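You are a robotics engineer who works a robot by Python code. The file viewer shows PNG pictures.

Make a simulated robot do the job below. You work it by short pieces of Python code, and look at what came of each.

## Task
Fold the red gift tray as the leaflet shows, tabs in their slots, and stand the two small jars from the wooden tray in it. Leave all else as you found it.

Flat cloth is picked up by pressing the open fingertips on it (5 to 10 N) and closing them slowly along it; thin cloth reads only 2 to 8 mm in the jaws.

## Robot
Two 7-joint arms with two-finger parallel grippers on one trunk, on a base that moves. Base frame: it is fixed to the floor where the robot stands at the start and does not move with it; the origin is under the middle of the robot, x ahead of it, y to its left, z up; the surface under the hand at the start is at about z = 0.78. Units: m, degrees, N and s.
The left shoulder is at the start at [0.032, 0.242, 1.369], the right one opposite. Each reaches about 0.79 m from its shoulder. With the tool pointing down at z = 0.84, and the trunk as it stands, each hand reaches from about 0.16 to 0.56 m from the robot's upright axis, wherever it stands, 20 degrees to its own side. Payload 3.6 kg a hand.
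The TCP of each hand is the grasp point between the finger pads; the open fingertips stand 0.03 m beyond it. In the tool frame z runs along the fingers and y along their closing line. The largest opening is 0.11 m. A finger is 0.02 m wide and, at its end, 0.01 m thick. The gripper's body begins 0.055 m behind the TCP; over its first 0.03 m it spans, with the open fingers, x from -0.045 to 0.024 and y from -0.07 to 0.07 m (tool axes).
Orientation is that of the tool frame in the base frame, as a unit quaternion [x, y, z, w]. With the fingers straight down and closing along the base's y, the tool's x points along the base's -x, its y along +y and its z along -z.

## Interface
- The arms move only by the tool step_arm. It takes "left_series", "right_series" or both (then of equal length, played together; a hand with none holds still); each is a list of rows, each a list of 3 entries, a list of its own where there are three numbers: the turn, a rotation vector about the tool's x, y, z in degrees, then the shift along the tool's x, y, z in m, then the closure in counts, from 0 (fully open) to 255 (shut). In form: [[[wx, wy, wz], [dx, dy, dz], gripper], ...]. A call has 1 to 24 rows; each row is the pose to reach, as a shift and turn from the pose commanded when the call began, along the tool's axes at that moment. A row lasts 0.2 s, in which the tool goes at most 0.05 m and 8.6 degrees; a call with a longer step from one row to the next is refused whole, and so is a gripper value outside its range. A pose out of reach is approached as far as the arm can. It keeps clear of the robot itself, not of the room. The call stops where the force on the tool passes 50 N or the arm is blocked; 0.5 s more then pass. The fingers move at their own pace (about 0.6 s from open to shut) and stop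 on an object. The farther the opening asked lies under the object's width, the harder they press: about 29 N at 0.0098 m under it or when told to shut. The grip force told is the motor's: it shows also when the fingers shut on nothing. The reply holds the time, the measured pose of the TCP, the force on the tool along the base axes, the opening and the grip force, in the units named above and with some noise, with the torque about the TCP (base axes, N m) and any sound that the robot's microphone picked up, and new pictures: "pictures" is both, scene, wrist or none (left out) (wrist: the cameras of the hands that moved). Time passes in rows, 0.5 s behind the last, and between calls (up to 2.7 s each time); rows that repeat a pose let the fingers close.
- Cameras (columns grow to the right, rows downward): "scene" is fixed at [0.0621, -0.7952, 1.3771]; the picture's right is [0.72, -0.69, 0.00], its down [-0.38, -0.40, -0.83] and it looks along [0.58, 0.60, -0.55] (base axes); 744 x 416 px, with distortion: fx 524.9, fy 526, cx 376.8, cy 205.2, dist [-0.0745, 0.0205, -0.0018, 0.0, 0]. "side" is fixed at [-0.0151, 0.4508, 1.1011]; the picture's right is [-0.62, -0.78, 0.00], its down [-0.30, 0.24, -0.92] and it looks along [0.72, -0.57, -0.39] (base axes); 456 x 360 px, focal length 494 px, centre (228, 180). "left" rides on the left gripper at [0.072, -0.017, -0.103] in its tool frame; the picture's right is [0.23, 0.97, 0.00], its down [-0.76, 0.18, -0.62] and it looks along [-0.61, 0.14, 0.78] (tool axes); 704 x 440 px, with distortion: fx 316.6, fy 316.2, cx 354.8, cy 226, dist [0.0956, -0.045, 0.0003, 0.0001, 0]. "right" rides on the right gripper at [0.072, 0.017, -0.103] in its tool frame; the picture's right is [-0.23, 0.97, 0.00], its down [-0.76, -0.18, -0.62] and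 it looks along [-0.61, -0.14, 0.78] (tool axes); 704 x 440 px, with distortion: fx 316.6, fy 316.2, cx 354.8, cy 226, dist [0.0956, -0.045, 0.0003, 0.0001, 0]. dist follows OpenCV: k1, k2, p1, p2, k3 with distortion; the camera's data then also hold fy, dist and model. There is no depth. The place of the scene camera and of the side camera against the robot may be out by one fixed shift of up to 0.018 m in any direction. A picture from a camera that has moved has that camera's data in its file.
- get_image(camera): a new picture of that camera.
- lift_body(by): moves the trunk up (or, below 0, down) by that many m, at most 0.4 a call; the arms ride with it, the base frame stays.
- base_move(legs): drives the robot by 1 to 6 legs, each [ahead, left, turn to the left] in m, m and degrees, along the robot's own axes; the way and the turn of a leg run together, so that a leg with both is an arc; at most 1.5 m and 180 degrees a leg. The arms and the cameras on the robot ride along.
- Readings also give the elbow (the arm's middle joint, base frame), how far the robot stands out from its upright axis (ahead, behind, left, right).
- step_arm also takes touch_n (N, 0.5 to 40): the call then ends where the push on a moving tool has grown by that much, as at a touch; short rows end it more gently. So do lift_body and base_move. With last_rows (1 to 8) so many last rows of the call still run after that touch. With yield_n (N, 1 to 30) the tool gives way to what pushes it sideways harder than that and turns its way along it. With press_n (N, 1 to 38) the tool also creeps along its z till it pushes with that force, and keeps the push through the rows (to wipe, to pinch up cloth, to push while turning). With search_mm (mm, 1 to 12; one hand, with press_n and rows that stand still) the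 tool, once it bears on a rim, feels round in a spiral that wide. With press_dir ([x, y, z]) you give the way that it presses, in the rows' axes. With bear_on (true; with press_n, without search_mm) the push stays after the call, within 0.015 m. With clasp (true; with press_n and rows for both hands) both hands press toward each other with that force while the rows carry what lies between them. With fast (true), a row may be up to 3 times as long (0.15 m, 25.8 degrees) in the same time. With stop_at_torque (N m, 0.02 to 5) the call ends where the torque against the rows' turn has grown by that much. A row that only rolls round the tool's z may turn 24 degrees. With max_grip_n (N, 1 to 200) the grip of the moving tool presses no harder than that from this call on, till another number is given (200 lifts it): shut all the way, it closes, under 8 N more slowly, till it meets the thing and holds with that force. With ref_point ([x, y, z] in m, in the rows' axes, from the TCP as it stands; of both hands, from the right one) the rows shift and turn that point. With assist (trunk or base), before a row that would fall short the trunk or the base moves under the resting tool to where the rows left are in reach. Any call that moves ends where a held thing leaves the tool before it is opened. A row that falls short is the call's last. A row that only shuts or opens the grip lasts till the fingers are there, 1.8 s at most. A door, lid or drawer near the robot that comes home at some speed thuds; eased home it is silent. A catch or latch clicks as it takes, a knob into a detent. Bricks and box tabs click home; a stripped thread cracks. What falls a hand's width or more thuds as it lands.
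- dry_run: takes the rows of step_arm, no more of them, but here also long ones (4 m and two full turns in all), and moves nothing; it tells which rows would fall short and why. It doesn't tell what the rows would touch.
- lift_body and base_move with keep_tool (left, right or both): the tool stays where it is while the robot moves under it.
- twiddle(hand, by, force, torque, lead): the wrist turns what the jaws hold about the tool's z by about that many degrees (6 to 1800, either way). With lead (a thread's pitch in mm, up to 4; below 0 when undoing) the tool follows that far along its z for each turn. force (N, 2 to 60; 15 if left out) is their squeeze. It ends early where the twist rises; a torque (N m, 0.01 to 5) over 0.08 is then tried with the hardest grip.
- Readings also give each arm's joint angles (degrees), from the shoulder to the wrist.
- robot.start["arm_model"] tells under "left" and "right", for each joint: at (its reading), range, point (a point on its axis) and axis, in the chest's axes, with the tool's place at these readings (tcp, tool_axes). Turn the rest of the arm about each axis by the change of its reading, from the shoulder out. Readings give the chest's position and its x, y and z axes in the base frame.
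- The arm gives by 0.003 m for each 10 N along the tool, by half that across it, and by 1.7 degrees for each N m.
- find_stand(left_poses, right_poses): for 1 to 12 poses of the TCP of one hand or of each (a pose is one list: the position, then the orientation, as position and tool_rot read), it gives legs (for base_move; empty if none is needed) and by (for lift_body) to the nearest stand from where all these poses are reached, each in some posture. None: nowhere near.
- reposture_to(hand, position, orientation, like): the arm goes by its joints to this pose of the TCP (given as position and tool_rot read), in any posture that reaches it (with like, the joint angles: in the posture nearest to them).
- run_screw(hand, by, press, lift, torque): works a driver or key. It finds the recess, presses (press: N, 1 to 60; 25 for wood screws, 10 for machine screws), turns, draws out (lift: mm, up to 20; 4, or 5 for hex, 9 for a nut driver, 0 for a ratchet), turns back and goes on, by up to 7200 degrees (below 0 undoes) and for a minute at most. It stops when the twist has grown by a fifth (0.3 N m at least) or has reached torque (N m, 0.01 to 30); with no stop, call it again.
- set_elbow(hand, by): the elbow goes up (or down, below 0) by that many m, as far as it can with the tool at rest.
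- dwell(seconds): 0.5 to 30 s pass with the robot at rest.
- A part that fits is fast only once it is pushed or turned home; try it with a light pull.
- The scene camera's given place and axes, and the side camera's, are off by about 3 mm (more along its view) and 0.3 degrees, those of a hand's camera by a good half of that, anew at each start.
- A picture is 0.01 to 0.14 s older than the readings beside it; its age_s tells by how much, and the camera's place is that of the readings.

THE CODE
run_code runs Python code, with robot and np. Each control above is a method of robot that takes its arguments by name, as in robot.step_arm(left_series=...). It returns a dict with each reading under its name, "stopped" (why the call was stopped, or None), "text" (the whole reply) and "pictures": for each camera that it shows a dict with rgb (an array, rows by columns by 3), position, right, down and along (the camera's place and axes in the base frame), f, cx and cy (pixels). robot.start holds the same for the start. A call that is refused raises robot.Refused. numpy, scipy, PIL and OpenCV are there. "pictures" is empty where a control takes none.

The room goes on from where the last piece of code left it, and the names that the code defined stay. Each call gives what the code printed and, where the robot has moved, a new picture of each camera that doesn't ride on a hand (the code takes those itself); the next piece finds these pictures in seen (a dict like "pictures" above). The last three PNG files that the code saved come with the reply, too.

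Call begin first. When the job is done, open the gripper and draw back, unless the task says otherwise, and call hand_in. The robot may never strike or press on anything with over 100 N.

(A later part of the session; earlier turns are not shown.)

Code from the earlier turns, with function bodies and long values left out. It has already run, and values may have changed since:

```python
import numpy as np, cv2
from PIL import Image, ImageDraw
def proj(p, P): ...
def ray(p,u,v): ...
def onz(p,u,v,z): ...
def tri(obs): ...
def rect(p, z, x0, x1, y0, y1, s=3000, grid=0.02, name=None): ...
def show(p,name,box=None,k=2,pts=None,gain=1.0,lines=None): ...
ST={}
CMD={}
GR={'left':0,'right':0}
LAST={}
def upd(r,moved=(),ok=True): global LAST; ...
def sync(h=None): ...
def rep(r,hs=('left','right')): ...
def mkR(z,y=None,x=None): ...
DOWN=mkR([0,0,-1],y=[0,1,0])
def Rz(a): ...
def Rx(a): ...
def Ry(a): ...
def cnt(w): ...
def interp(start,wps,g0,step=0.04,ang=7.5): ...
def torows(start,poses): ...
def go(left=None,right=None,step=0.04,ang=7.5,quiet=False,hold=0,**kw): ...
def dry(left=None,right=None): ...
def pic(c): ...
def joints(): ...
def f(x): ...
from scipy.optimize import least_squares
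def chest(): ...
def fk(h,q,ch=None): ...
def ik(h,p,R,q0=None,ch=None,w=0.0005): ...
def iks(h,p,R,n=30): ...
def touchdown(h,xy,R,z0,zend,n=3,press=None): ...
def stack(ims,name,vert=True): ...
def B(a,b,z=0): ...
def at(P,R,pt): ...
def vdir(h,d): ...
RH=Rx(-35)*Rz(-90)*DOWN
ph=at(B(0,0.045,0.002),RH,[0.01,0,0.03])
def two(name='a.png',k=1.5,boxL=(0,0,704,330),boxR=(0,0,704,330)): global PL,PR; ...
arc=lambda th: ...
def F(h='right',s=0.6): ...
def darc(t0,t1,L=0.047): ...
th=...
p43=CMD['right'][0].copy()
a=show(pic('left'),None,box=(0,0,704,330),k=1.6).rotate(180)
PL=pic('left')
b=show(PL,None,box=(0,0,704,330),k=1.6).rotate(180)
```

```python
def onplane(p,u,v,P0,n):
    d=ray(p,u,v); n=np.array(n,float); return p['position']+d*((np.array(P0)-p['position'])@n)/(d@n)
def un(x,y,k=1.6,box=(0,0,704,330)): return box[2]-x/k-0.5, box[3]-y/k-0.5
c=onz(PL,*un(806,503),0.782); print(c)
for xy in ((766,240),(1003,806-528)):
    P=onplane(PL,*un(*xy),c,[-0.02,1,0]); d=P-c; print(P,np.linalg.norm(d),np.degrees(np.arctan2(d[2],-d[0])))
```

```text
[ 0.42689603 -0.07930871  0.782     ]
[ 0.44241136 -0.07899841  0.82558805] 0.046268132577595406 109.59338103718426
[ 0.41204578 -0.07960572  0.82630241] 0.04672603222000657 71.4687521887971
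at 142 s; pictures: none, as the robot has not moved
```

```python
def hold(h,p,R,w,n=30,up=0.012,frm=None):
    go(**{h:[(np.array(p)+[0,0,up],R,cnt(w))]},quiet=True,hold=1)
    go(**{h:[(np.array(p)+[0,0,-0.008],None)]},step=0.002,touch_n=3,quiet=True)
    go(**{h:[(None,None)]},hold=6,press_n=n,press_dir=vdir(h,[0,0,-1]),bear_on=True)
def release(h,dz=0.02):
    go(**{h:[(CMD[h][0]+[0,0,dz],None)]},step=0.005,quiet=True)
def servo(h,target,step=0.002,n=2,tol=0.0008):
    for i in range(n):
        e=np.array(target)-ST[h][0]
        if np.linalg.norm(e)<tol: break
        r=go(**{h:[(CMD[h][0]+e,None)]},step=step,quiet=True,hold=1)
        if r['stopped']: break
release('left',0.02)
hold('left',ph+[0.018,0,0],RH,0.012,30)
servo('right',[0.4732,-0.192,0.8450],n=1); F()
servo('right',[0.4845,-0.192,0.8438]); F()
PA=pic('left'); a=show(PA,None,box=(0,0,704,330),k=1.6).rotate(180)
go(right=[(CMD['right'][0]+[-0.04,0,0.0],None)],step=0.004,quiet=True); r=F(s=1)
PL=pic('left'); b=show(PL,None,box=(0,0,704,330),k=1.6).rotate(180)
stack([a,b],'a.png')
```

```text
FAR from command ['left']
t=143.5 stop=None
 left: p=[0.4788, -0.1244, 0.8192] F=[0.8, 0.0, 0.1] T=[0.0, 0.04, 0.01] w=0.0124 g=0.1 err=[-1.6, -0.8, -13.1] 0.9deg
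  | left joints allow a turn about the tool's z of: [130.0, -210.0]
FAR from command ['left']
t=144.1 stop=None
 left: p=[0.4959, -0.127, 0.8124] F=[-1.7, -1.8, 6.0] T=[-0.12, 0.01, -0.03] w=0.0122 g=0.0 err=[-2.0, -3.3, -11.9] 0.9deg
  | left joints allow a turn about the tool's z of: [130.0, -210.0]
t=145.0 stop=stopped in row 2 (left hand): the force on the tool changed by as much as was asked; the commanded pose now lies on the row's line, as far along as the tool got
 left: p=[0.4981, -0.1257, 0.8128] F=[0.0, -0.5, 1.5] T=[-0.01, -0.01, 0.02] w=0.0123 g=0.2 err=[0.2, -2.0, 8.5] 0.9deg
  | left joints allow a turn about the tool's z of: [130.0, -210.0]
  | stopped in row 2 (left hand): the force on the tool changed by as much as was asked; the commanded pose now lies on the row's line, as far along as the tool got
t=146.6 stop=None
 left: p=[0.498, -0.1253, 0.8116] F=[-6.7, 3.8, 30.2] T=[-0.13, 0.19, -0.05] w=0.0123 g=0.1 err=[-0.1, 0.4, -1.2] 0.9deg
  | left joints allow a turn about the tool's z of: [120.0, -220.0]
  right [0.4718, -0.1916, 0.8462] F [-4.1, -1.5, 3.2] T [-0.01, 0.24, 0.03] w 0.0707 | other F [-5.0, 2.5, 28.3]
  right [0.4836, -0.1926, 0.8444] F [-7.0, 0.7, 0.0] T [0.0, 0.19, -0.01] w 0.071 | other F [-2.8, 2.1, 28.4]
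  right [0.446, -0.1924, 0.8433] F [-0.3, -0.5, -0.3] T [-0.02, 0.01, -0.05] w 0.0701 | other F [-3.6, 3.2, 29.2]
at 158 s; pictures: scene, side, a.png
```

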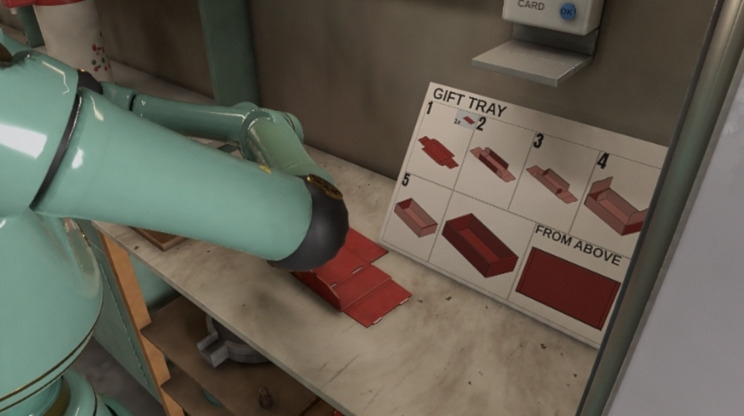

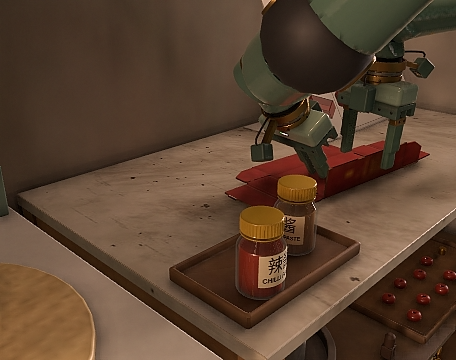

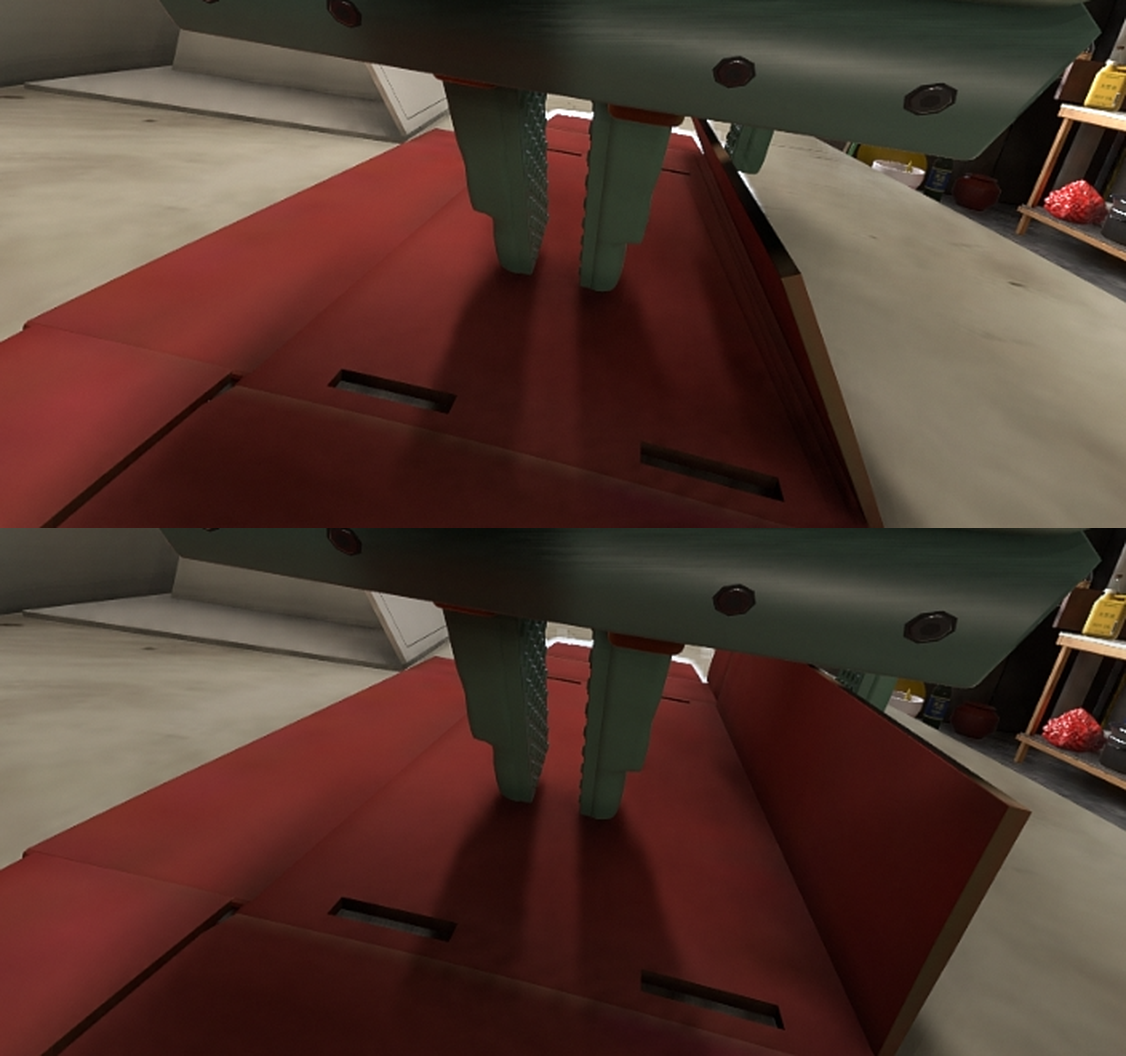

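```python
lib4=r'''
HA=0.056; HB=0.103; WL=0.047; WB=0.0995; EW=0.0485; SP=0.0065; FL=0.045; TH=0.002
BOX=dict(x=0.485,y=-0.1777,yaw=1.0,wn=88.,wf=0.,en=0.,ef=0.,L1=0.,L2=0.,L3=0.,R1=0.,R2=0.,R3=0.)
def model(m=None):
    m=m or BOX; P={}; E=[]
    d=np.radians
    def poly(names): E.extend(zip(names,names[1:]+names[:1]))
    for sa,na in((-1,'n'),(1,'f')):
        for sb,nb in((1,'L'),(-1,'R')):
            P['b'+na+nb]=[sa*HA,sb*HB,TH]
            ks=[]
            for a,b,k in((.018,.094,'ii'),(.0415,.094,'oi'),(.0415,.0987,'oo'),(.018,.0987,'io')):
                P['s'+na+nb+k]=[sa*a,sb*b,TH]; ks.append('s'+na+nb+k)
            poly(ks)
        t=d(m['w'+na]); u=np.array([sa*np.cos(t),0,np.sin(t)]); nin=np.array([-sa*np.sin(t),0,np.cos(t)])
        for sb,nb in((1,'L'),(-1,'R')):
            P['w'+na+nb+'0']=np.array([sa*HA,sb*WB,TH]); P['w'+na+nb+'1']=P['w'+na+nb+'0']+WL*u
        poly(['w'+na+k for k in('L0','L1','R1','R0')])
        sb=sa; e=d(m['e'+na]); v=np.array([0,sb*np.cos(e),0])+nin*np.sin(e); o=np.array([sa*HA,sb*WB,TH])
        for i,(s_,t_) in enumerate(((.003,0),(.003,.048),(.007,.052),(.030,.052),(.0435,.027),(.0455,0))): P[f'e{na}{i}']=o+s_*u+t_*v
        poly([f'e{na}{i}' for i in range(6)])
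    poly(['bnL','bfL','bfR','bnR'])
    for sb,nb in((1,'L'),(-1,'R')):
        o=np.array([0,sb*HB,TH]); t=0
        for k,Ln,w0,w1 in((1,EW,.0575,.0575),(2,SP,.0535,.0535),(3,FL,.0535,.051)):
            t+=d(m[nb+str(k)]); o2=o+Ln*np.array([0,sb*np.cos(t),np.sin(t)])
            for sa,na in((-1,'n'),(1,'f')):
                P[f'{nb}{k}{na}0']=o+[sa*w0,0,0]; P[f'{nb}{k}{na}1']=o2+[sa*w1,0,0]
            poly([f'{nb}{k}{s}' for s in('n0','n1','f1','f0')]); o=o2
    R=Rz(m['yaw']); c=np.array([m['x'],m['y'],0.78])
    return {k:c+R.apply(np.array(v,float)) for k,v in P.items()},E
def B(a,b,z=0): return np.array([BOX['x'],BOX['y'],0.78])+Rz(BOX['yaw']).apply([a,b,z])
def toB(P): return Rz(-BOX['yaw']).apply(np.array(P)-[BOX['x'],BOX['y'],0.78])
def fit(obs,keys,store=True):
    sc=np.array([0.001 if k in'xy' else 1 for k in keys])
    def res(v):
        m=dict(BOX); m.update(zip(keys,v*sc)); P,_=model(m)
        return np.concatenate([proj(p,P[n])[0]-uv for p,n,uv in obs])
    s=least_squares(res,np.array([BOX[k] for k in keys])/sc)
    out=dict(zip(keys,np.round(s.x*sc,4).tolist())); print(out,'res',np.round(s.fun,1).tolist())
    if store: BOX.update(out)
def view(p,k=1.6,box=(0,0,704,330),wire=True,gain=1.25,rot=True):
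    P,E=model()
    ln=[(P[a],P[b]) for a,b in E if min((P[a]-p['position'])@p['along'],(P[b]-p['position'])@p['along'])>0.02] if wire else None
    I=show(p,None,box=box,k=k,gain=gain)
    if wire:
        D=ImageDraw.Draw(I)
        for a,b in ln:
            uv=(proj(p,np.linspace(a,b,16))+.5-box[:2])*k
            for i in range(15):
                if abs(uv[i]).max()<4000 and abs(uv[i+1]).max()<4000: D.line([tuple(uv[i]),tuple(uv[i+1])],fill=(0,255,255))
    return I.rotate(180) if rot else I
def release(h,dz=0.02):
    p0,R0=CMD[h]
    r=robot.step_arm(**{h+'_series':torows(CMD[h],[(p0+[0,0,z],R0,GR[h]) for z in list(np.linspace(0,dz+0.012,7)[1:])+[dz+0.012]])}); upd(r); sync(h)
'''
open('lib4.py','w').write(lib4); exec(lib4)
o=lambda x,y:un(x,y-528)
fit([(PL,'sfLoo',o(328,914)),(PL,'sfLio',o(450,941)),(PL,'sfLii',o(457,923)),(PL,'sfLoi',o(341,898)),(PL,'snLii',o(641,972)),(PL,'snLoi',o(779,1006)),(PL,'snLoo',o(782,1029)),(PL,'wnL1',o(1007,806)),(PL,'wfR1',o(437,658))],['x','y','yaw','wn'])
fit([(PA,'wnL1',un(782,279))],['wn'],store=False)
view(PL,k=2).save('a.png')
```

```text
{'x': 0.4912, 'y': -0.1788, 'yaw': 0.6588, 'wn': 85.9635} res [-1.1, -0.9, 1.4, -1.1, -0.1, -1.0, -2.0, -0.6, -0.5, 1.0, 2.4, 0.3, 0.0, -0.4, 0.1, -0.3, -0.4, 0.2]
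{'wn': 120.3842} res [2.2, 8.4]
at 158 s; pictures: a.png
```

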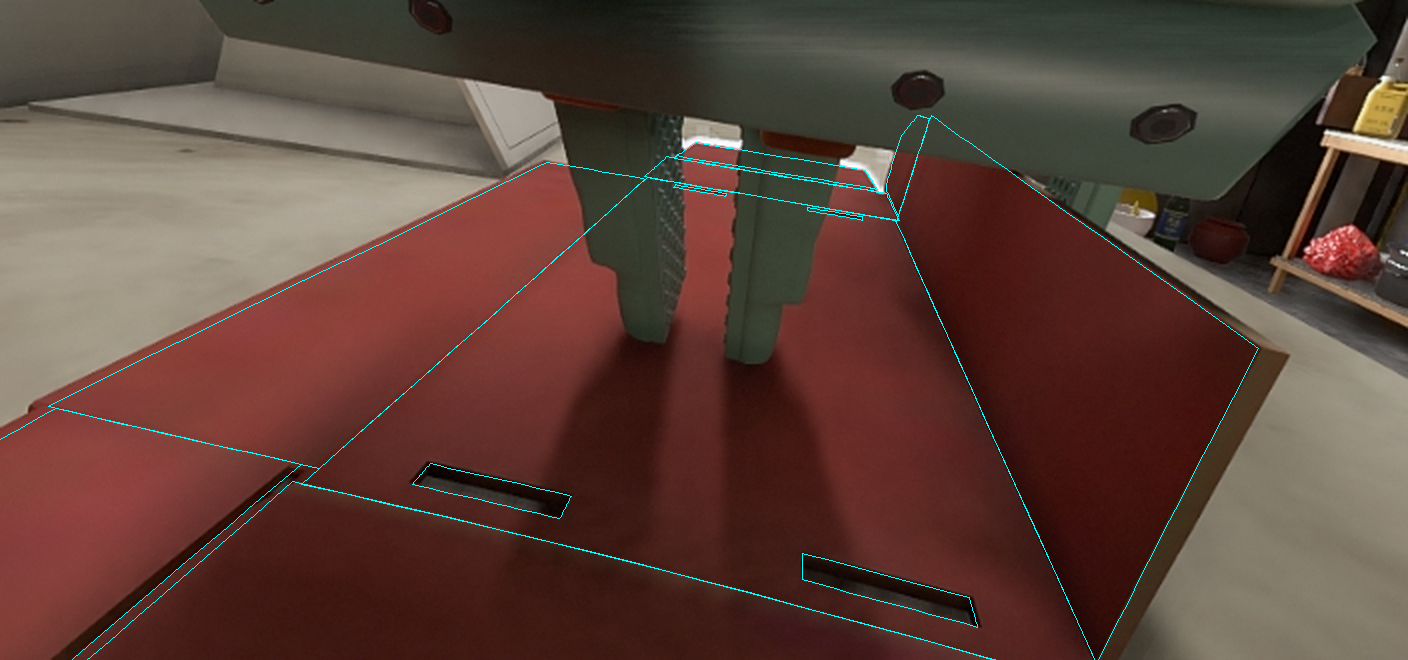

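```python
servo('right',[0.478,-0.192,0.8440],step=0.004,n=1)
servo('right',[0.4862,-0.192,0.8440],step=0.002); F()
go(right=[(CMD['right'][0]+[-0.036,0,0.0],None)],step=0.004,quiet=True)
go(right=[(CMD['right'][0]+[0,0,0.04],None),([0.47,-0.26,0.90],None)],step=0.02)
PL=pic('left'); PR=pic('right'); stack([view(PL),view(PR)],'a.png')
```

```text
right [0.4873, -0.1911, 0.8433] F [-1.6, -0.2, 3.2] T [-0.04, 0.2, 0.03] w 0.0703 | other F [-1.2, 3.1, 30.1]
t=166.4 stop=None
 right: p=[0.4716, -0.2584, 0.9001] F=[-0.2, -0.7, -1.4] T=[-0.01, 0.0, 0.03] w=0.0701 g=0.1 err=[1.6, 1.6, 0.1] 1.3deg
  | right joints allow a turn about the tool's z of: [160.0, -180.0]
at 166 s; pictures: scene, side, a.png
```

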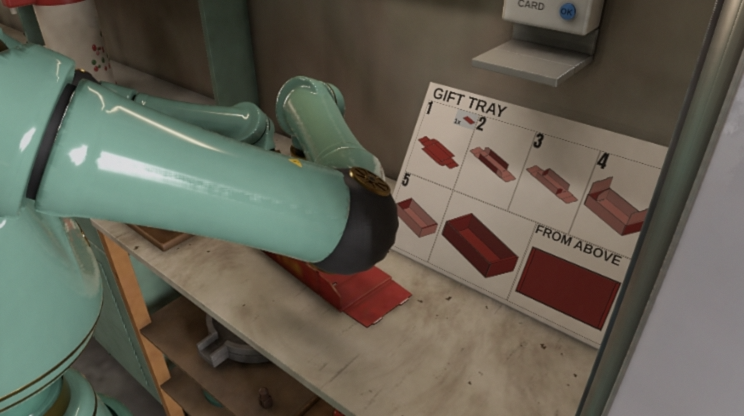

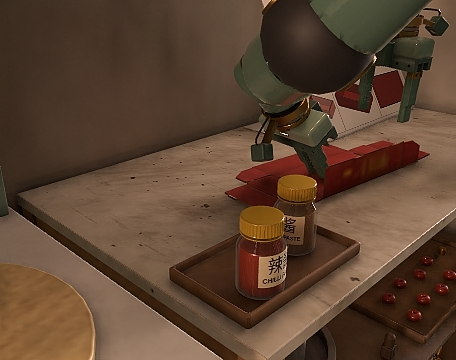

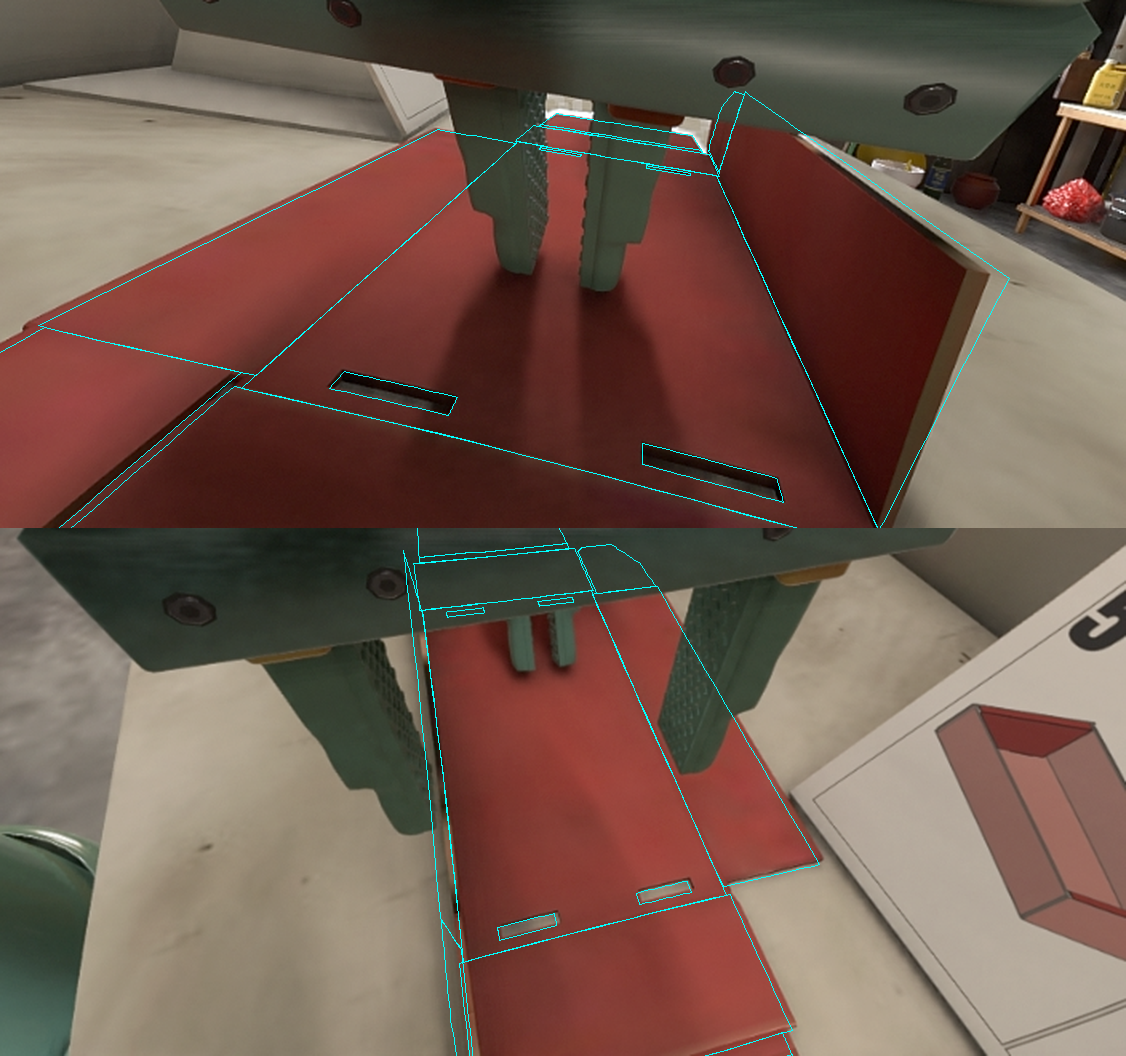

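```python
fit([(PL,'wnL1',un(966,268))],['wn'])
release('left',0.015)
ph=at(B(-0.010,0.05,0.002),RH,[0.01,0,0.03])
hold('left',ph,RH,0.012,32)
wl=0.055; RL2=Ry(3.5)*Rz(90.7)*DOWN
pl=at(B(0.1115,-0.012,0),RL2,[0,-wl/2,0.03]); print(pl,ik('right',pl,RL2))
dry(right=[(pl+[0,0,0.06],RL2),(pl,RL2),(pl+[-0.08,0,0.03],RL2)])
```

```text
{'wn': 92.4855} res [0.2, -1.2]
t=171.0 stop=stopped in row 7 (left hand): the force on the tool changed by as much as was asked; the commanded pose now lies on the row's line, as far along as the tool got
 left: p=[0.4819, -0.119, 0.8132] F=[0.2, -0.6, 1.6] T=[-0.03, 0.03, -0.01] w=0.0123 g=0.0 err=[1.3, 0.9, 8.9] 0.2deg
  | left joints allow a turn about the tool's z of: [130.0, -210.0]
  | stopped in row 7 (left hand): the force on the tool changed by as much as was asked; the commanded pose now lies on the row's line, as far along as the tool got
t=172.5 stop=None
 left: p=[0.4817, -0.119, 0.8121] F=[-5.8, 3.1, 32.2] T=[-0.23, 0.2, -0.06] w=0.0124 g=0.0 err=[-0.2, 0.0, -1.1] 1.1deg
  | left joints allow a turn about the tool's z of: [120.0, -210.0]
[ 0.5772154  -0.18985315  0.81162275] (array([ 65., -16., -62.,  11.,  73., -79., -41.]), 0.0176, 4.3, array([ 0.32 , -0.301,  1.134]))
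right hand would fall short: row 2 (row 2: the arm is stretched; short by 0.061 m and 0.0 degrees; another posture of the arm reaches the last pose; with assist the robot looks for a place from which the rows are in reach)
at 173 s; pictures: scene, side
```

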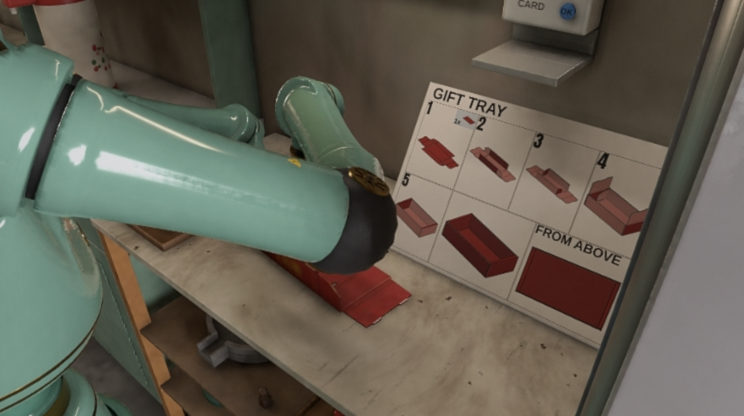

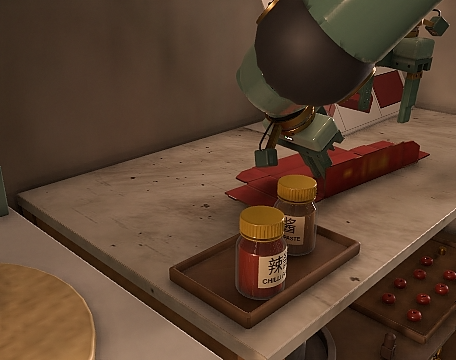

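```python
release('left',0.02)
go(left=[(CMD['left'][0]+[0,0.03,0.06],None)],quiet=True)
RG=Rz(90.7)*DOWN
pg=B(-0.056,-0.01,0.052)
go(right=[(pg+[0,0,0.06],RG,cnt(0.03)),(pg+[0,0,0.01],RG)],step=0.02,hold=1)
servo('right',pg,step=0.005)
go(right=[(None,None,255)],hold=4,max_grip_n=10)
two(k=1.5)
```

```text
t=177.6 stop=None
 right: p=[0.4386, -0.1896, 0.8426] F=[-0.5, 0.3, 0.7] T=[-0.01, 0.05, 0.05] w=0.0299 g=0.1 err=[3.3, -0.2, 0.6] 1.2deg
  | right joints allow a turn about the tool's z of: [180.0, -180.0]
t=181.8 stop=None
 right: p=[0.435, -0.1905, 0.832] F=[-0.4, 0.0, -0.1] T=[-0.05, 0.0, 0.04] w=0.0029 g=8.9 err=[2.9, -0.3, 0.2] 1.1deg
  | right joints allow a turn about the tool's z of: [180.0, -180.0]
at 182 s; pictures: scene, side, a.png
```

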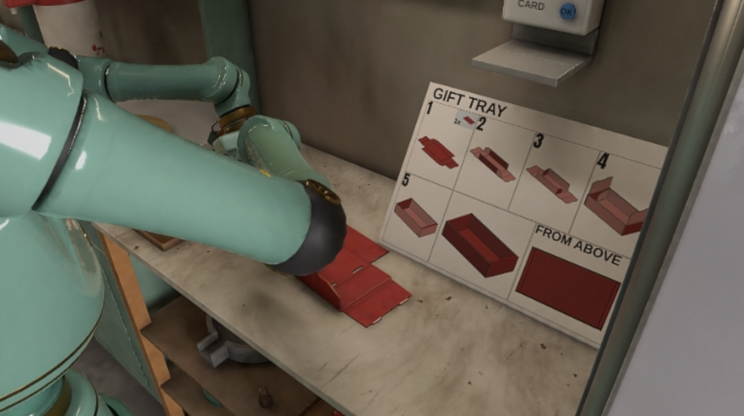

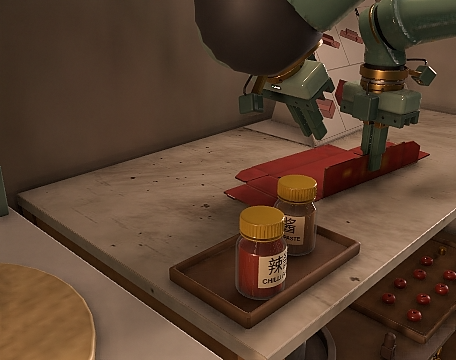

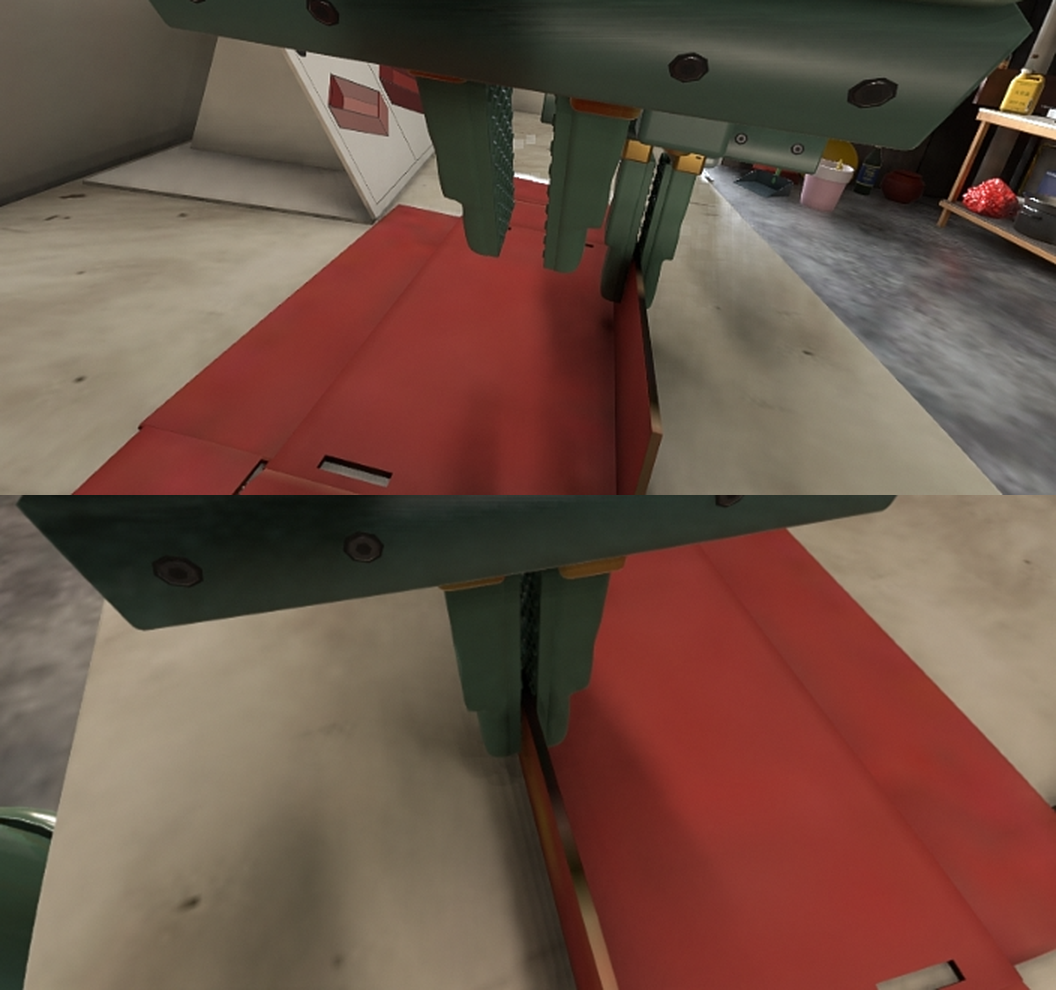

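```python
p=CMD['right'][0].copy()
go(right=[(p+[-0.008,0,0.001],None),(p+[-0.014,-0.031,0.001],None),(p+[-0.041,-0.031,0.001],None)],step=0.006,hold=2)
go(right=[(None,None,cnt(0.03))],hold=2,quiet=True,max_grip_n=200)
go(right=[(CMD['right'][0]+[0,0,0.06],None),([0.46,-0.25,0.97],None)],left=[(CMD['left'][0]+[-0.02,0.0,0.06],None)],quiet=True)
r=robot.lift_body(by=-0.05); upd(r); sync(); rep(r); joints()
BOX['x']-=0.041; BOX['y']-=0.031
PL=pic('left'); PR=pic('right'); stack([view(PL),view(PR)],'a.png')
```

```text
t=185.0 stop=None
 right: p=[0.3942, -0.2207, 0.832] F=[-0.2, 0.9, 0.4] T=[-0.03, -0.04, 0.02] w=0.0029 g=8.3 err=[3.1, 0.5, -0.8] 1.1deg
  | right joints allow a turn about the tool's z of: [160.0, -190.0]
t=188.8 stop=None
 left: p=[0.4598, -0.0884, 0.9008] F=[-0.6, -0.1, -1.1] T=[-0.01, 0.0, 0.04] w=0.0124 g=0.1 err=[0.0, 0.0, 0.0] 0.0deg
 right: p=[0.4589, -0.2499, 0.9213] F=[-0.3, -0.1, -0.2] T=[-0.02, -0.02, 0.01] w=0.0309 g=0.0 err=[0.0, 0.0, 0.0] 0.0deg
L [55.1, 38.0, -64.6, 102.3, 101.0, -77.0, -16.5] [0.2796, 0.2431, 1.056] 
R [81.5, 26.0, -90.8, 100.9, 106.0, -102.5, 17.2] [0.3568, -0.5216, 1.144] 
base [0.0178, -0.1659, -0.1] chest [0.0553, -0.1674, 1.2218] [0.504, 0.284, 0.487, 0.41]
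at 189 s; pictures: scene, side, a.png
```

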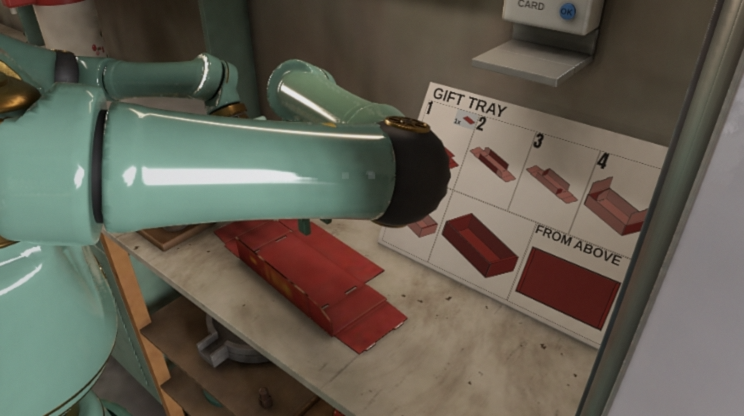

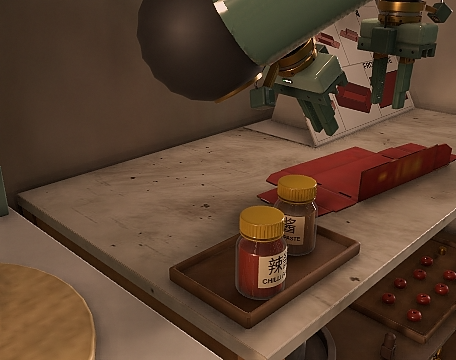

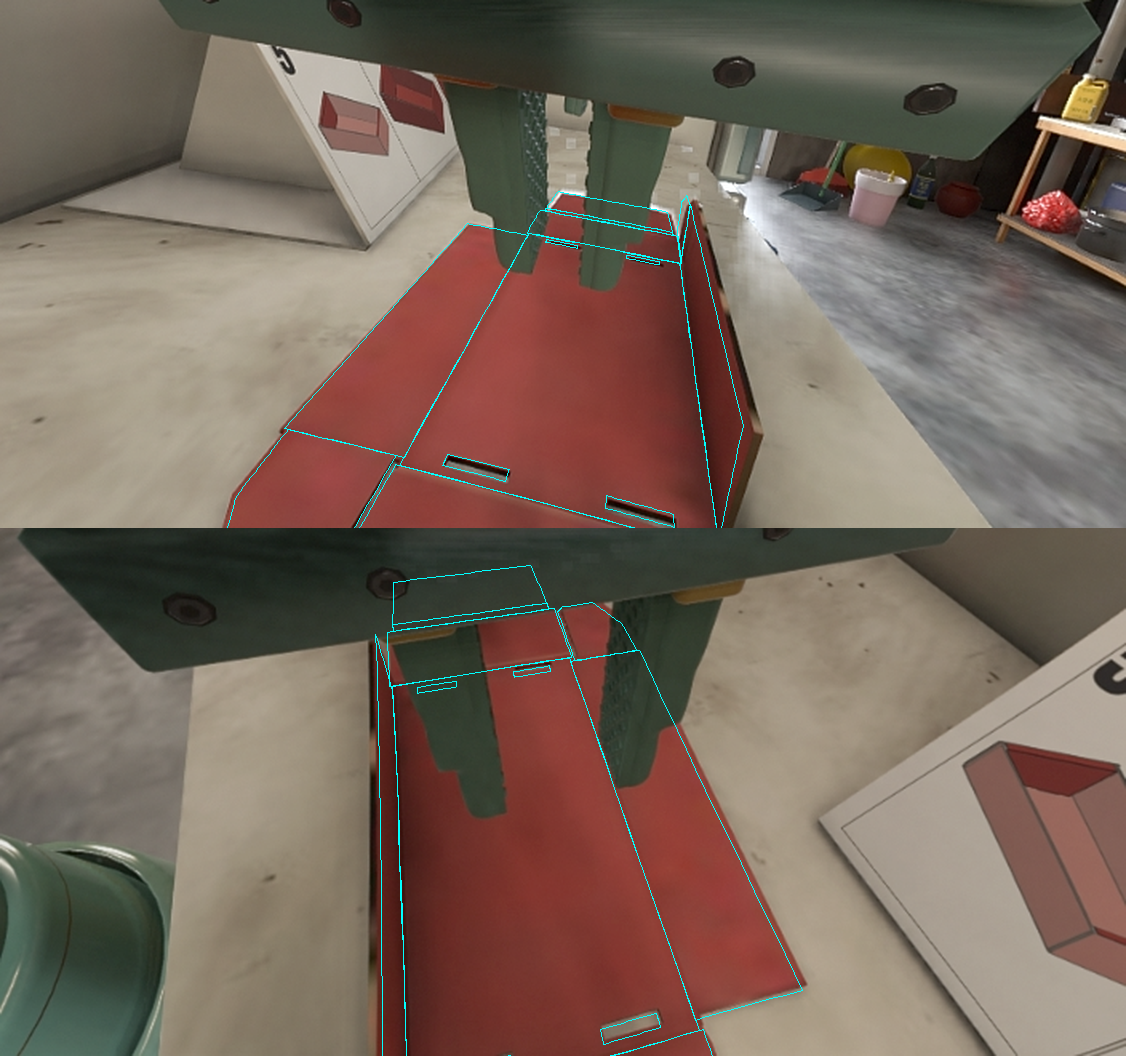

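```python
ph=at(B(-0.010,0.05,0.002),RH,[0.01,0,0.03]); print(ik('left',ph,RH))
go(left=[(ph+[0,0,0.06],RH)],quiet=True)
hold('left',ph,RH,0.012,32)
pl=at(B(0.1115,-0.012,0),RL2,[0,-wl/2,0.03]); print(pl,ik('right',pl,RL2))
r=dry(right=[(pl+[0,0,0.06],RL2),(pl,RL2),(pl+[-0.08,0,0.03],RL2)])
if 'every row' in r['text']:
    go(right=[(pl+[0,0,0.07],RL2,cnt(wl)),(pl+[0,0,0.012],RL2)],hold=1)
    go(right=[(pl+[0,0,-0.008],None)],step=0.002,touch_n=2.5,quiet=True)
    go(right=[(None,None)],hold=3,press_n=3,quiet=True); F()
joints()
PL=pic('left'); PR=pic('right'); stack([view(PL),view(PR)],'a.png')
```

```text
(array([ 47.,  27., -69.,  92.,  86., -68., -20.]), 0.0, 0.0, array([0.271, 0.19 , 1.005]))
t=193.3 stop=stopped in row 8 (left hand): the force on the tool changed by as much as was asked; the commanded pose now lies on the row's line, as far along as the tool got
 left: p=[0.4398, -0.1523, 0.8133] F=[-0.2, -0.5, 1.9] T=[0.02, 0.01, 0.01] w=0.0125 g=0.2 err=[0.2, -1.4, 9.0] 0.4deg
  | left joints allow a turn about the tool's z of: [150.0, -190.0]
  | stopped in row 8 (left hand): the force on the tool changed by as much as was asked; the commanded pose now lies on the row's line, as far along as the tool got
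t=194.9 stop=None
 left: p=[0.4402, -0.152, 0.8138] F=[-2.2, 2.4, 30.7] T=[-0.21, 0.11, -0.03] w=0.0125 g=0.3 err=[0.4, 0.3, 0.5] 1.0deg
  | left joints allow a turn about the tool's z of: [150.0, -190.0]
[ 0.5362154  -0.22085315  0.81162275] (array([ 72.,   7., -89.,  57., 100., -92., -12.]), 0.0, 0.0, array([ 0.356, -0.42 ,  1.087]))
every row is in reach
t=197.1 stop=None
 right: p=[0.5384, -0.2209, 0.8234] F=[0.2, -0.4, -0.4] T=[0.0, 0.03, -0.02] w=0.0547 g=0.1 err=[2.2, -0.0, -0.2] 0.1deg
  | right joints allow a turn about the tool's z of: [190.0, -160.0]
t=199.1 stop=stopped in row 8 (right hand): the force on the tool changed by as much as was asked; the commanded pose now lies on the row's line, as far along as the tool got
 right: p=[0.5372, -0.221, 0.8135] F=[-0.8, 0.1, 1.2] T=[0.0, -0.03, -0.02] w=0.0545 g=0.1 err=[1.0, -0.1, 9.9] 0.3deg
  | right joints allow a turn about the tool's z of: [190.0, -160.0]
  | stopped in row 8 (right hand): the force on the tool changed by as much as was asked; the commanded pose now lies on the row's line, as far along as the tool got
  right [0.5369, -0.2209, 0.8133] F [0.9, -0.5, 3.3] T [-0.07, -0.12, -0.02] w 0.0549 | other F [-3.4, 2.8, 30.6]
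L [46.7, 26.9, -68.2, 91.7, 86.7, -66.2, -21.7] [0.2688, 0.1904, 1.0033] 
R [70.7, 7.3, -87.2, 56.9, 98.6, -92.7, -11.9] [0.3552, -0.4181, 1.0857] 
base [0.0178, -0.1659, -0.1] chest [0.0533, -0.1673, 1.2213] [0.59, 0.284, 0.433, 0.32]
at 201 s; pictures: scene, side, a.png
```

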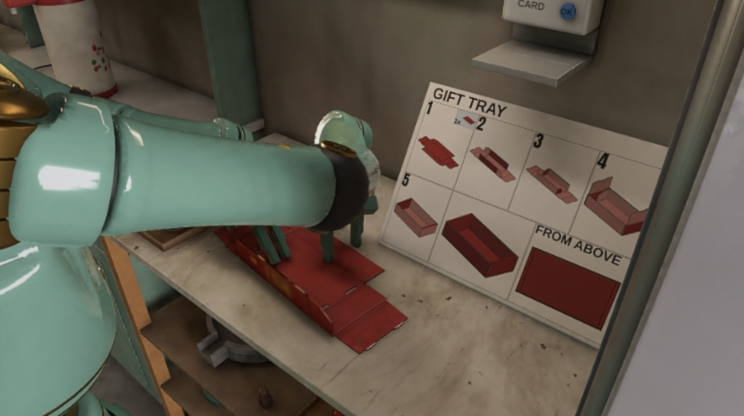

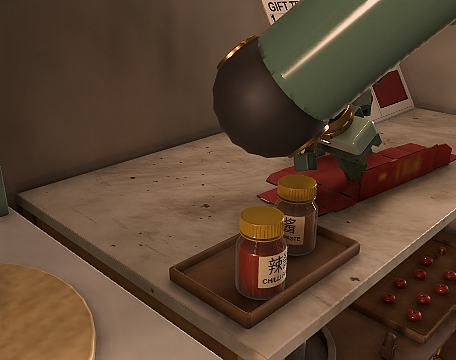

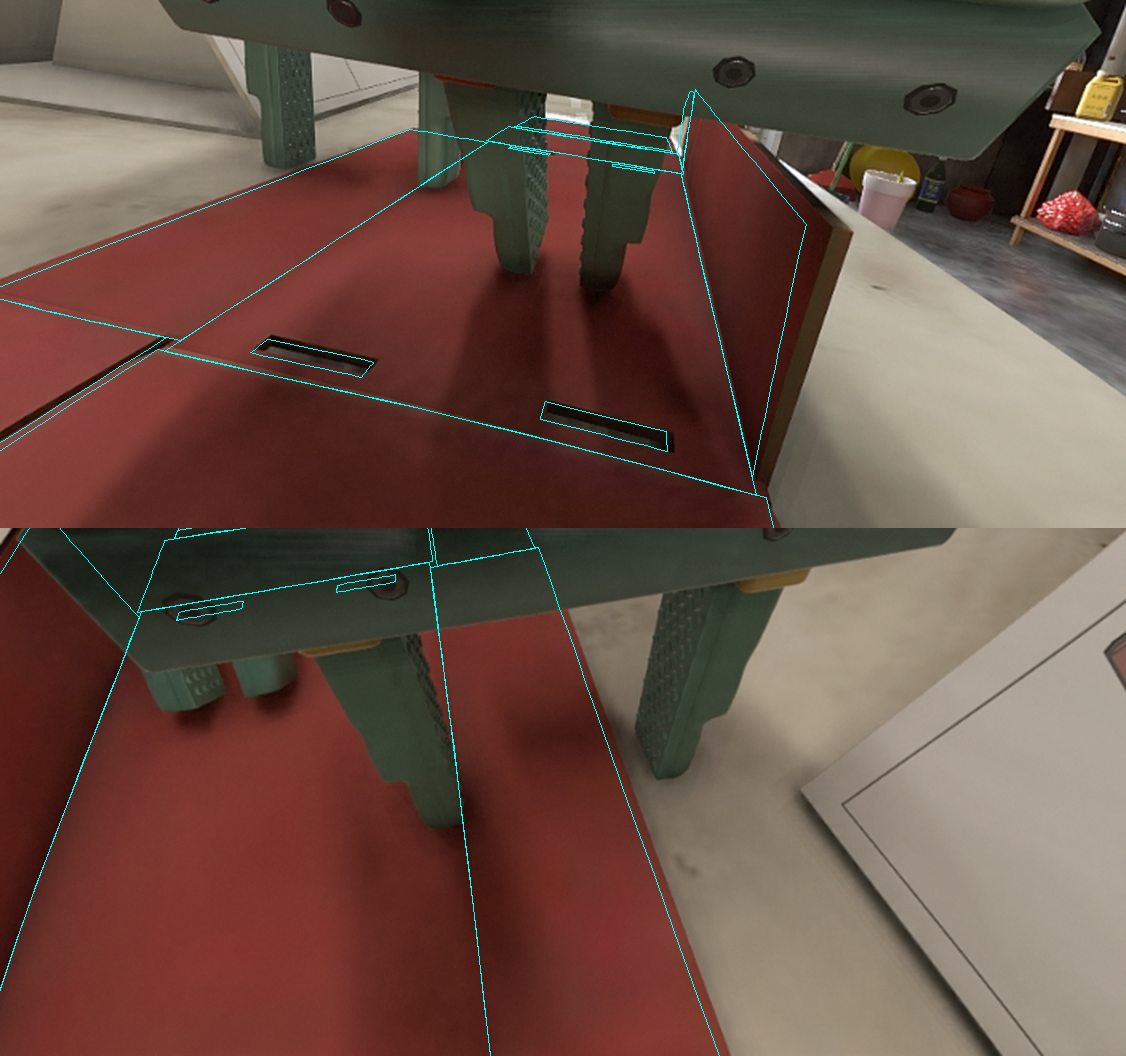

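```python
def lift_flap(h,din,L,ths,th0=0,Ft=9,k=0.00022,maxF=18):
    din=np.array(din,float); up=np.array([0,0,1.]); th=th0
    for t in ths:
        f_=np.array(LAST[h+'_force']); a0,a1=np.radians([th,t])
        u=-din*np.cos(a0)+up*np.sin(a0); Fr=f_@u
        corr=np.clip((Ft-Fr)*k,-0.001,0.001)
        d=din*L*(np.cos(a0)-np.cos(a1))+up*L*(np.sin(a1)-np.sin(a0))+din*corr
        r=go(**{h:[(CMD[h][0]+d,None)]},step=0.002,quiet=True); th=t
        print(t,end=''); r=F(h,0.5); f_=np.array(r[h+'_force'])
        if np.linalg.norm(f_)>maxF or (np.linalg.norm(f_)<1.2): print('break'); return False
    return True
din=Rz(BOX['yaw']).apply([-1,0,0])
go(right=[(None,None)],hold=10,press_n=11,press_dir=vdir('right',din),quiet=True); F()
ok=lift_flap('right',din,0.047,[2,4,6,9,12,16,20,25,31,37],Ft=10)
PL=pic('left'); PR=pic('right'); stack([view(PL,wire=False),view(PR,wire=False)],'a.png')
```

```text
right [0.528, -0.2197, 0.8118] F [8.9, 2.2, 2.4] T [0.05, -0.38, 0.06] w 0.0562 | other F [-3.4, 2.9, 31.3]
2  right [0.5279, -0.2205, 0.8117] F [8.6, 1.1, -0.6] T [0.07, -0.28, 0.02] w 0.0562 | other F [-3.5, 2.7, 32.6]
4  right [0.5282, -0.2206, 0.8145] F [9.7, 0.6, -0.8] T [0.02, -0.24, 0.03] w 0.0564 | other F [-4.5, 3.1, 32.0]
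6  right [0.5276, -0.2192, 0.8154] F [9.7, -0.6, -0.9] T [0.03, -0.22, -0.04] w 0.0561 | other F [-4.5, 3.1, 32.0]
9  right [0.5274, -0.2209, 0.8162] F [9.6, 0.7, -2.0] T [0.03, -0.28, 0.02] w 0.0564 | other F [-4.1, 2.5, 32.3]
12  right [0.5268, -0.2199, 0.8199] F [9.9, -0.9, -2.2] T [-0.03, -0.25, -0.06] w 0.0567 | other F [-4.1, 2.7, 34.0]
16  right [0.5252, -0.2206, 0.8241] F [11.6, -0.4, -2.5] T [-0.03, -0.33, -0.06] w 0.0566 | other F [-5.8, 1.9, 32.5]
20  right [0.5225, -0.2204, 0.8276] F [0.1, 0.1, -0.7] T [0.01, -0.03, 0.02] w 0.0547 | other F [-3.0, 2.5, 31.2]
break
at 212 s; pictures: scene, side, a.png
```

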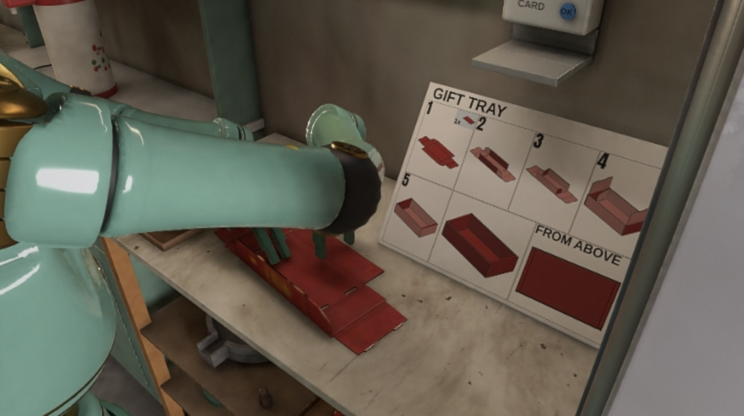

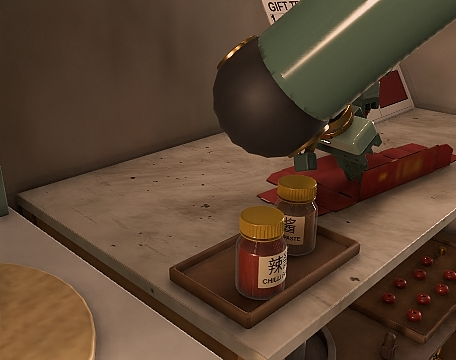

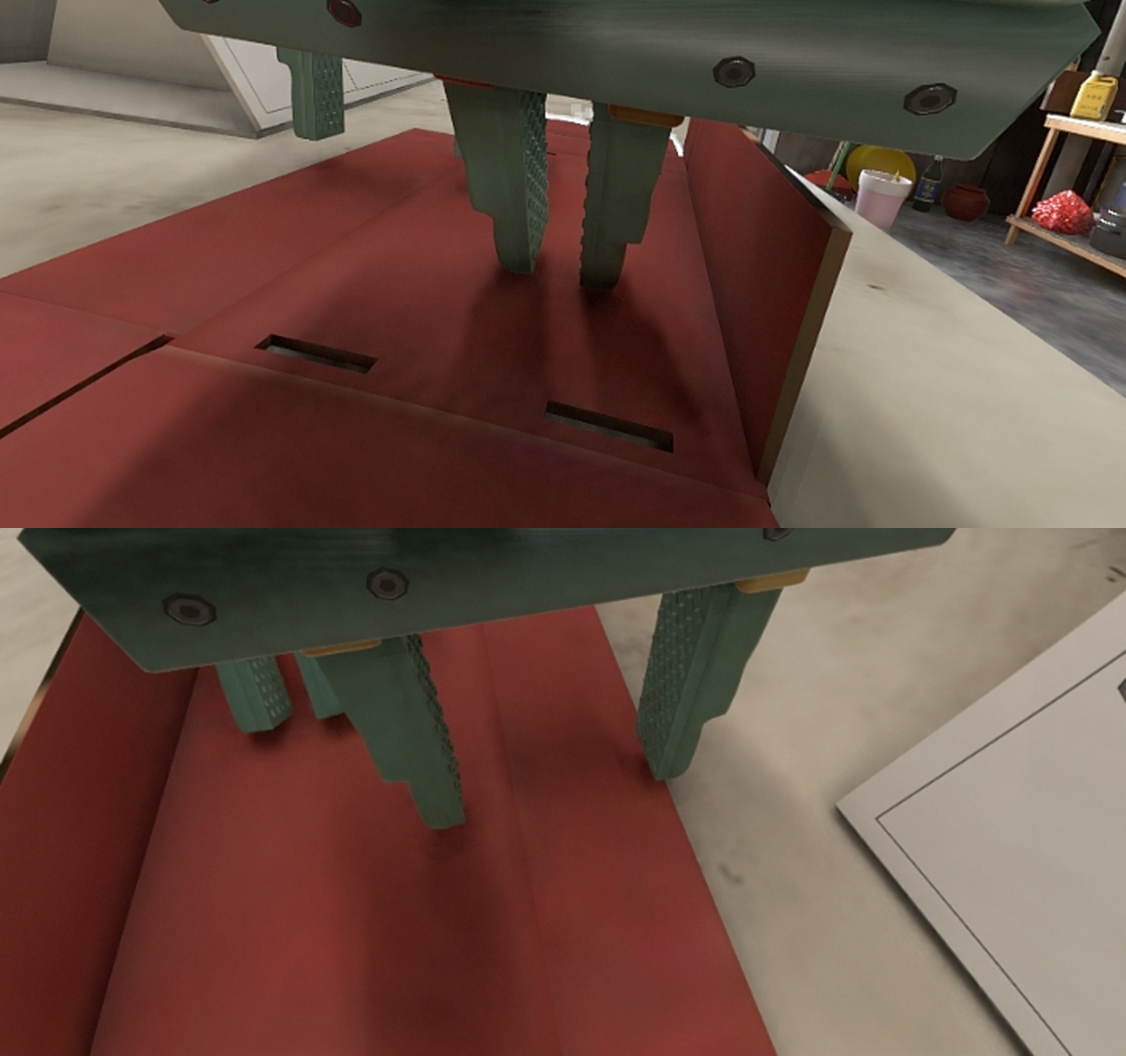

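```python
def engage(h,p,R,din,n=14,down=4):
    go(**{h:[(p+[0,0,0.012],R)]},quiet=True,hold=1)
    go(**{h:[(p+[0,0,-0.008],None)]},step=0.002,touch_n=2.5,quiet=True)
    go(**{h:[(None,None)]},hold=3,press_n=down,quiet=True); F(h)
    go(**{h:[(None,None)]},hold=9,press_n=n,press_dir=vdir(h,din),quiet=True); F(h)
def arcmove(h,din,L,t0,t1,n,extra=0.0,dz0=0):
    p=CMD[h][0].copy(); din=np.array(din,float); a0=np.radians(t0); w=[]
    for i in range(1,n+1):
        a=np.radians(t0+(t1-t0)*i/n)
        w.append((p+din*(L*(np.cos(a0)-np.cos(a))+extra*min(1,2*i/n))+np.array([0,0,L*(np.sin(a)-np.sin(a0))+dz0]),None))
    go(**{h:w},quiet=True); return F(h,0.5)
engage('right',pl+[-0.003,0,0],RL2,din,n=15)
arcmove('right',din,0.047,0,24,8,extra=0.0015)
PL=pic('left'); PR=pic('right'); stack([view(PL,wire=False),view(PR,wire=False)],'a.png')
```

```text
t=214.0 stop=stopped in row 7 (right hand): the force on the tool changed by as much as was asked; the commanded pose now lies on the row's line, as far along as the tool got
 right: p=[0.5309, -0.2219, 0.8137] F=[0.0, 0.2, 1.4] T=[0.04, -0.01, 0.0] w=0.0547 g=0.0 err=[-2.3, -1.0, 10.1] 1.0deg
  | right joints allow a turn about the tool's z of: [200.0, -160.0]
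  | stopped in row 7 (right hand): the force on the tool changed by as much as was asked; the commanded pose now lies on the row's line, as far along as the tool got
  right [0.5309, -0.222, 0.8136] F [-0.8, 1.1, 3.4] T [-0.01, -0.12, 0.04] w 0.0548 | other F [-2.9, 1.4, 30.1]
  right [0.5265, -0.2228, 0.813] F [13.6, 1.1, 1.1] T [0.04, -0.5, -0.08] w 0.0571 | other F [-6.3, 1.5, 31.9]
  right [0.5144, -0.2222, 0.8284] F [-0.4, -0.1, 0.4] T [0.0, 0.01, -0.03] w 0.0546 | other F [-4.7, 0.9, 31.2]
at 221 s; pictures: scene, side, a.png
```

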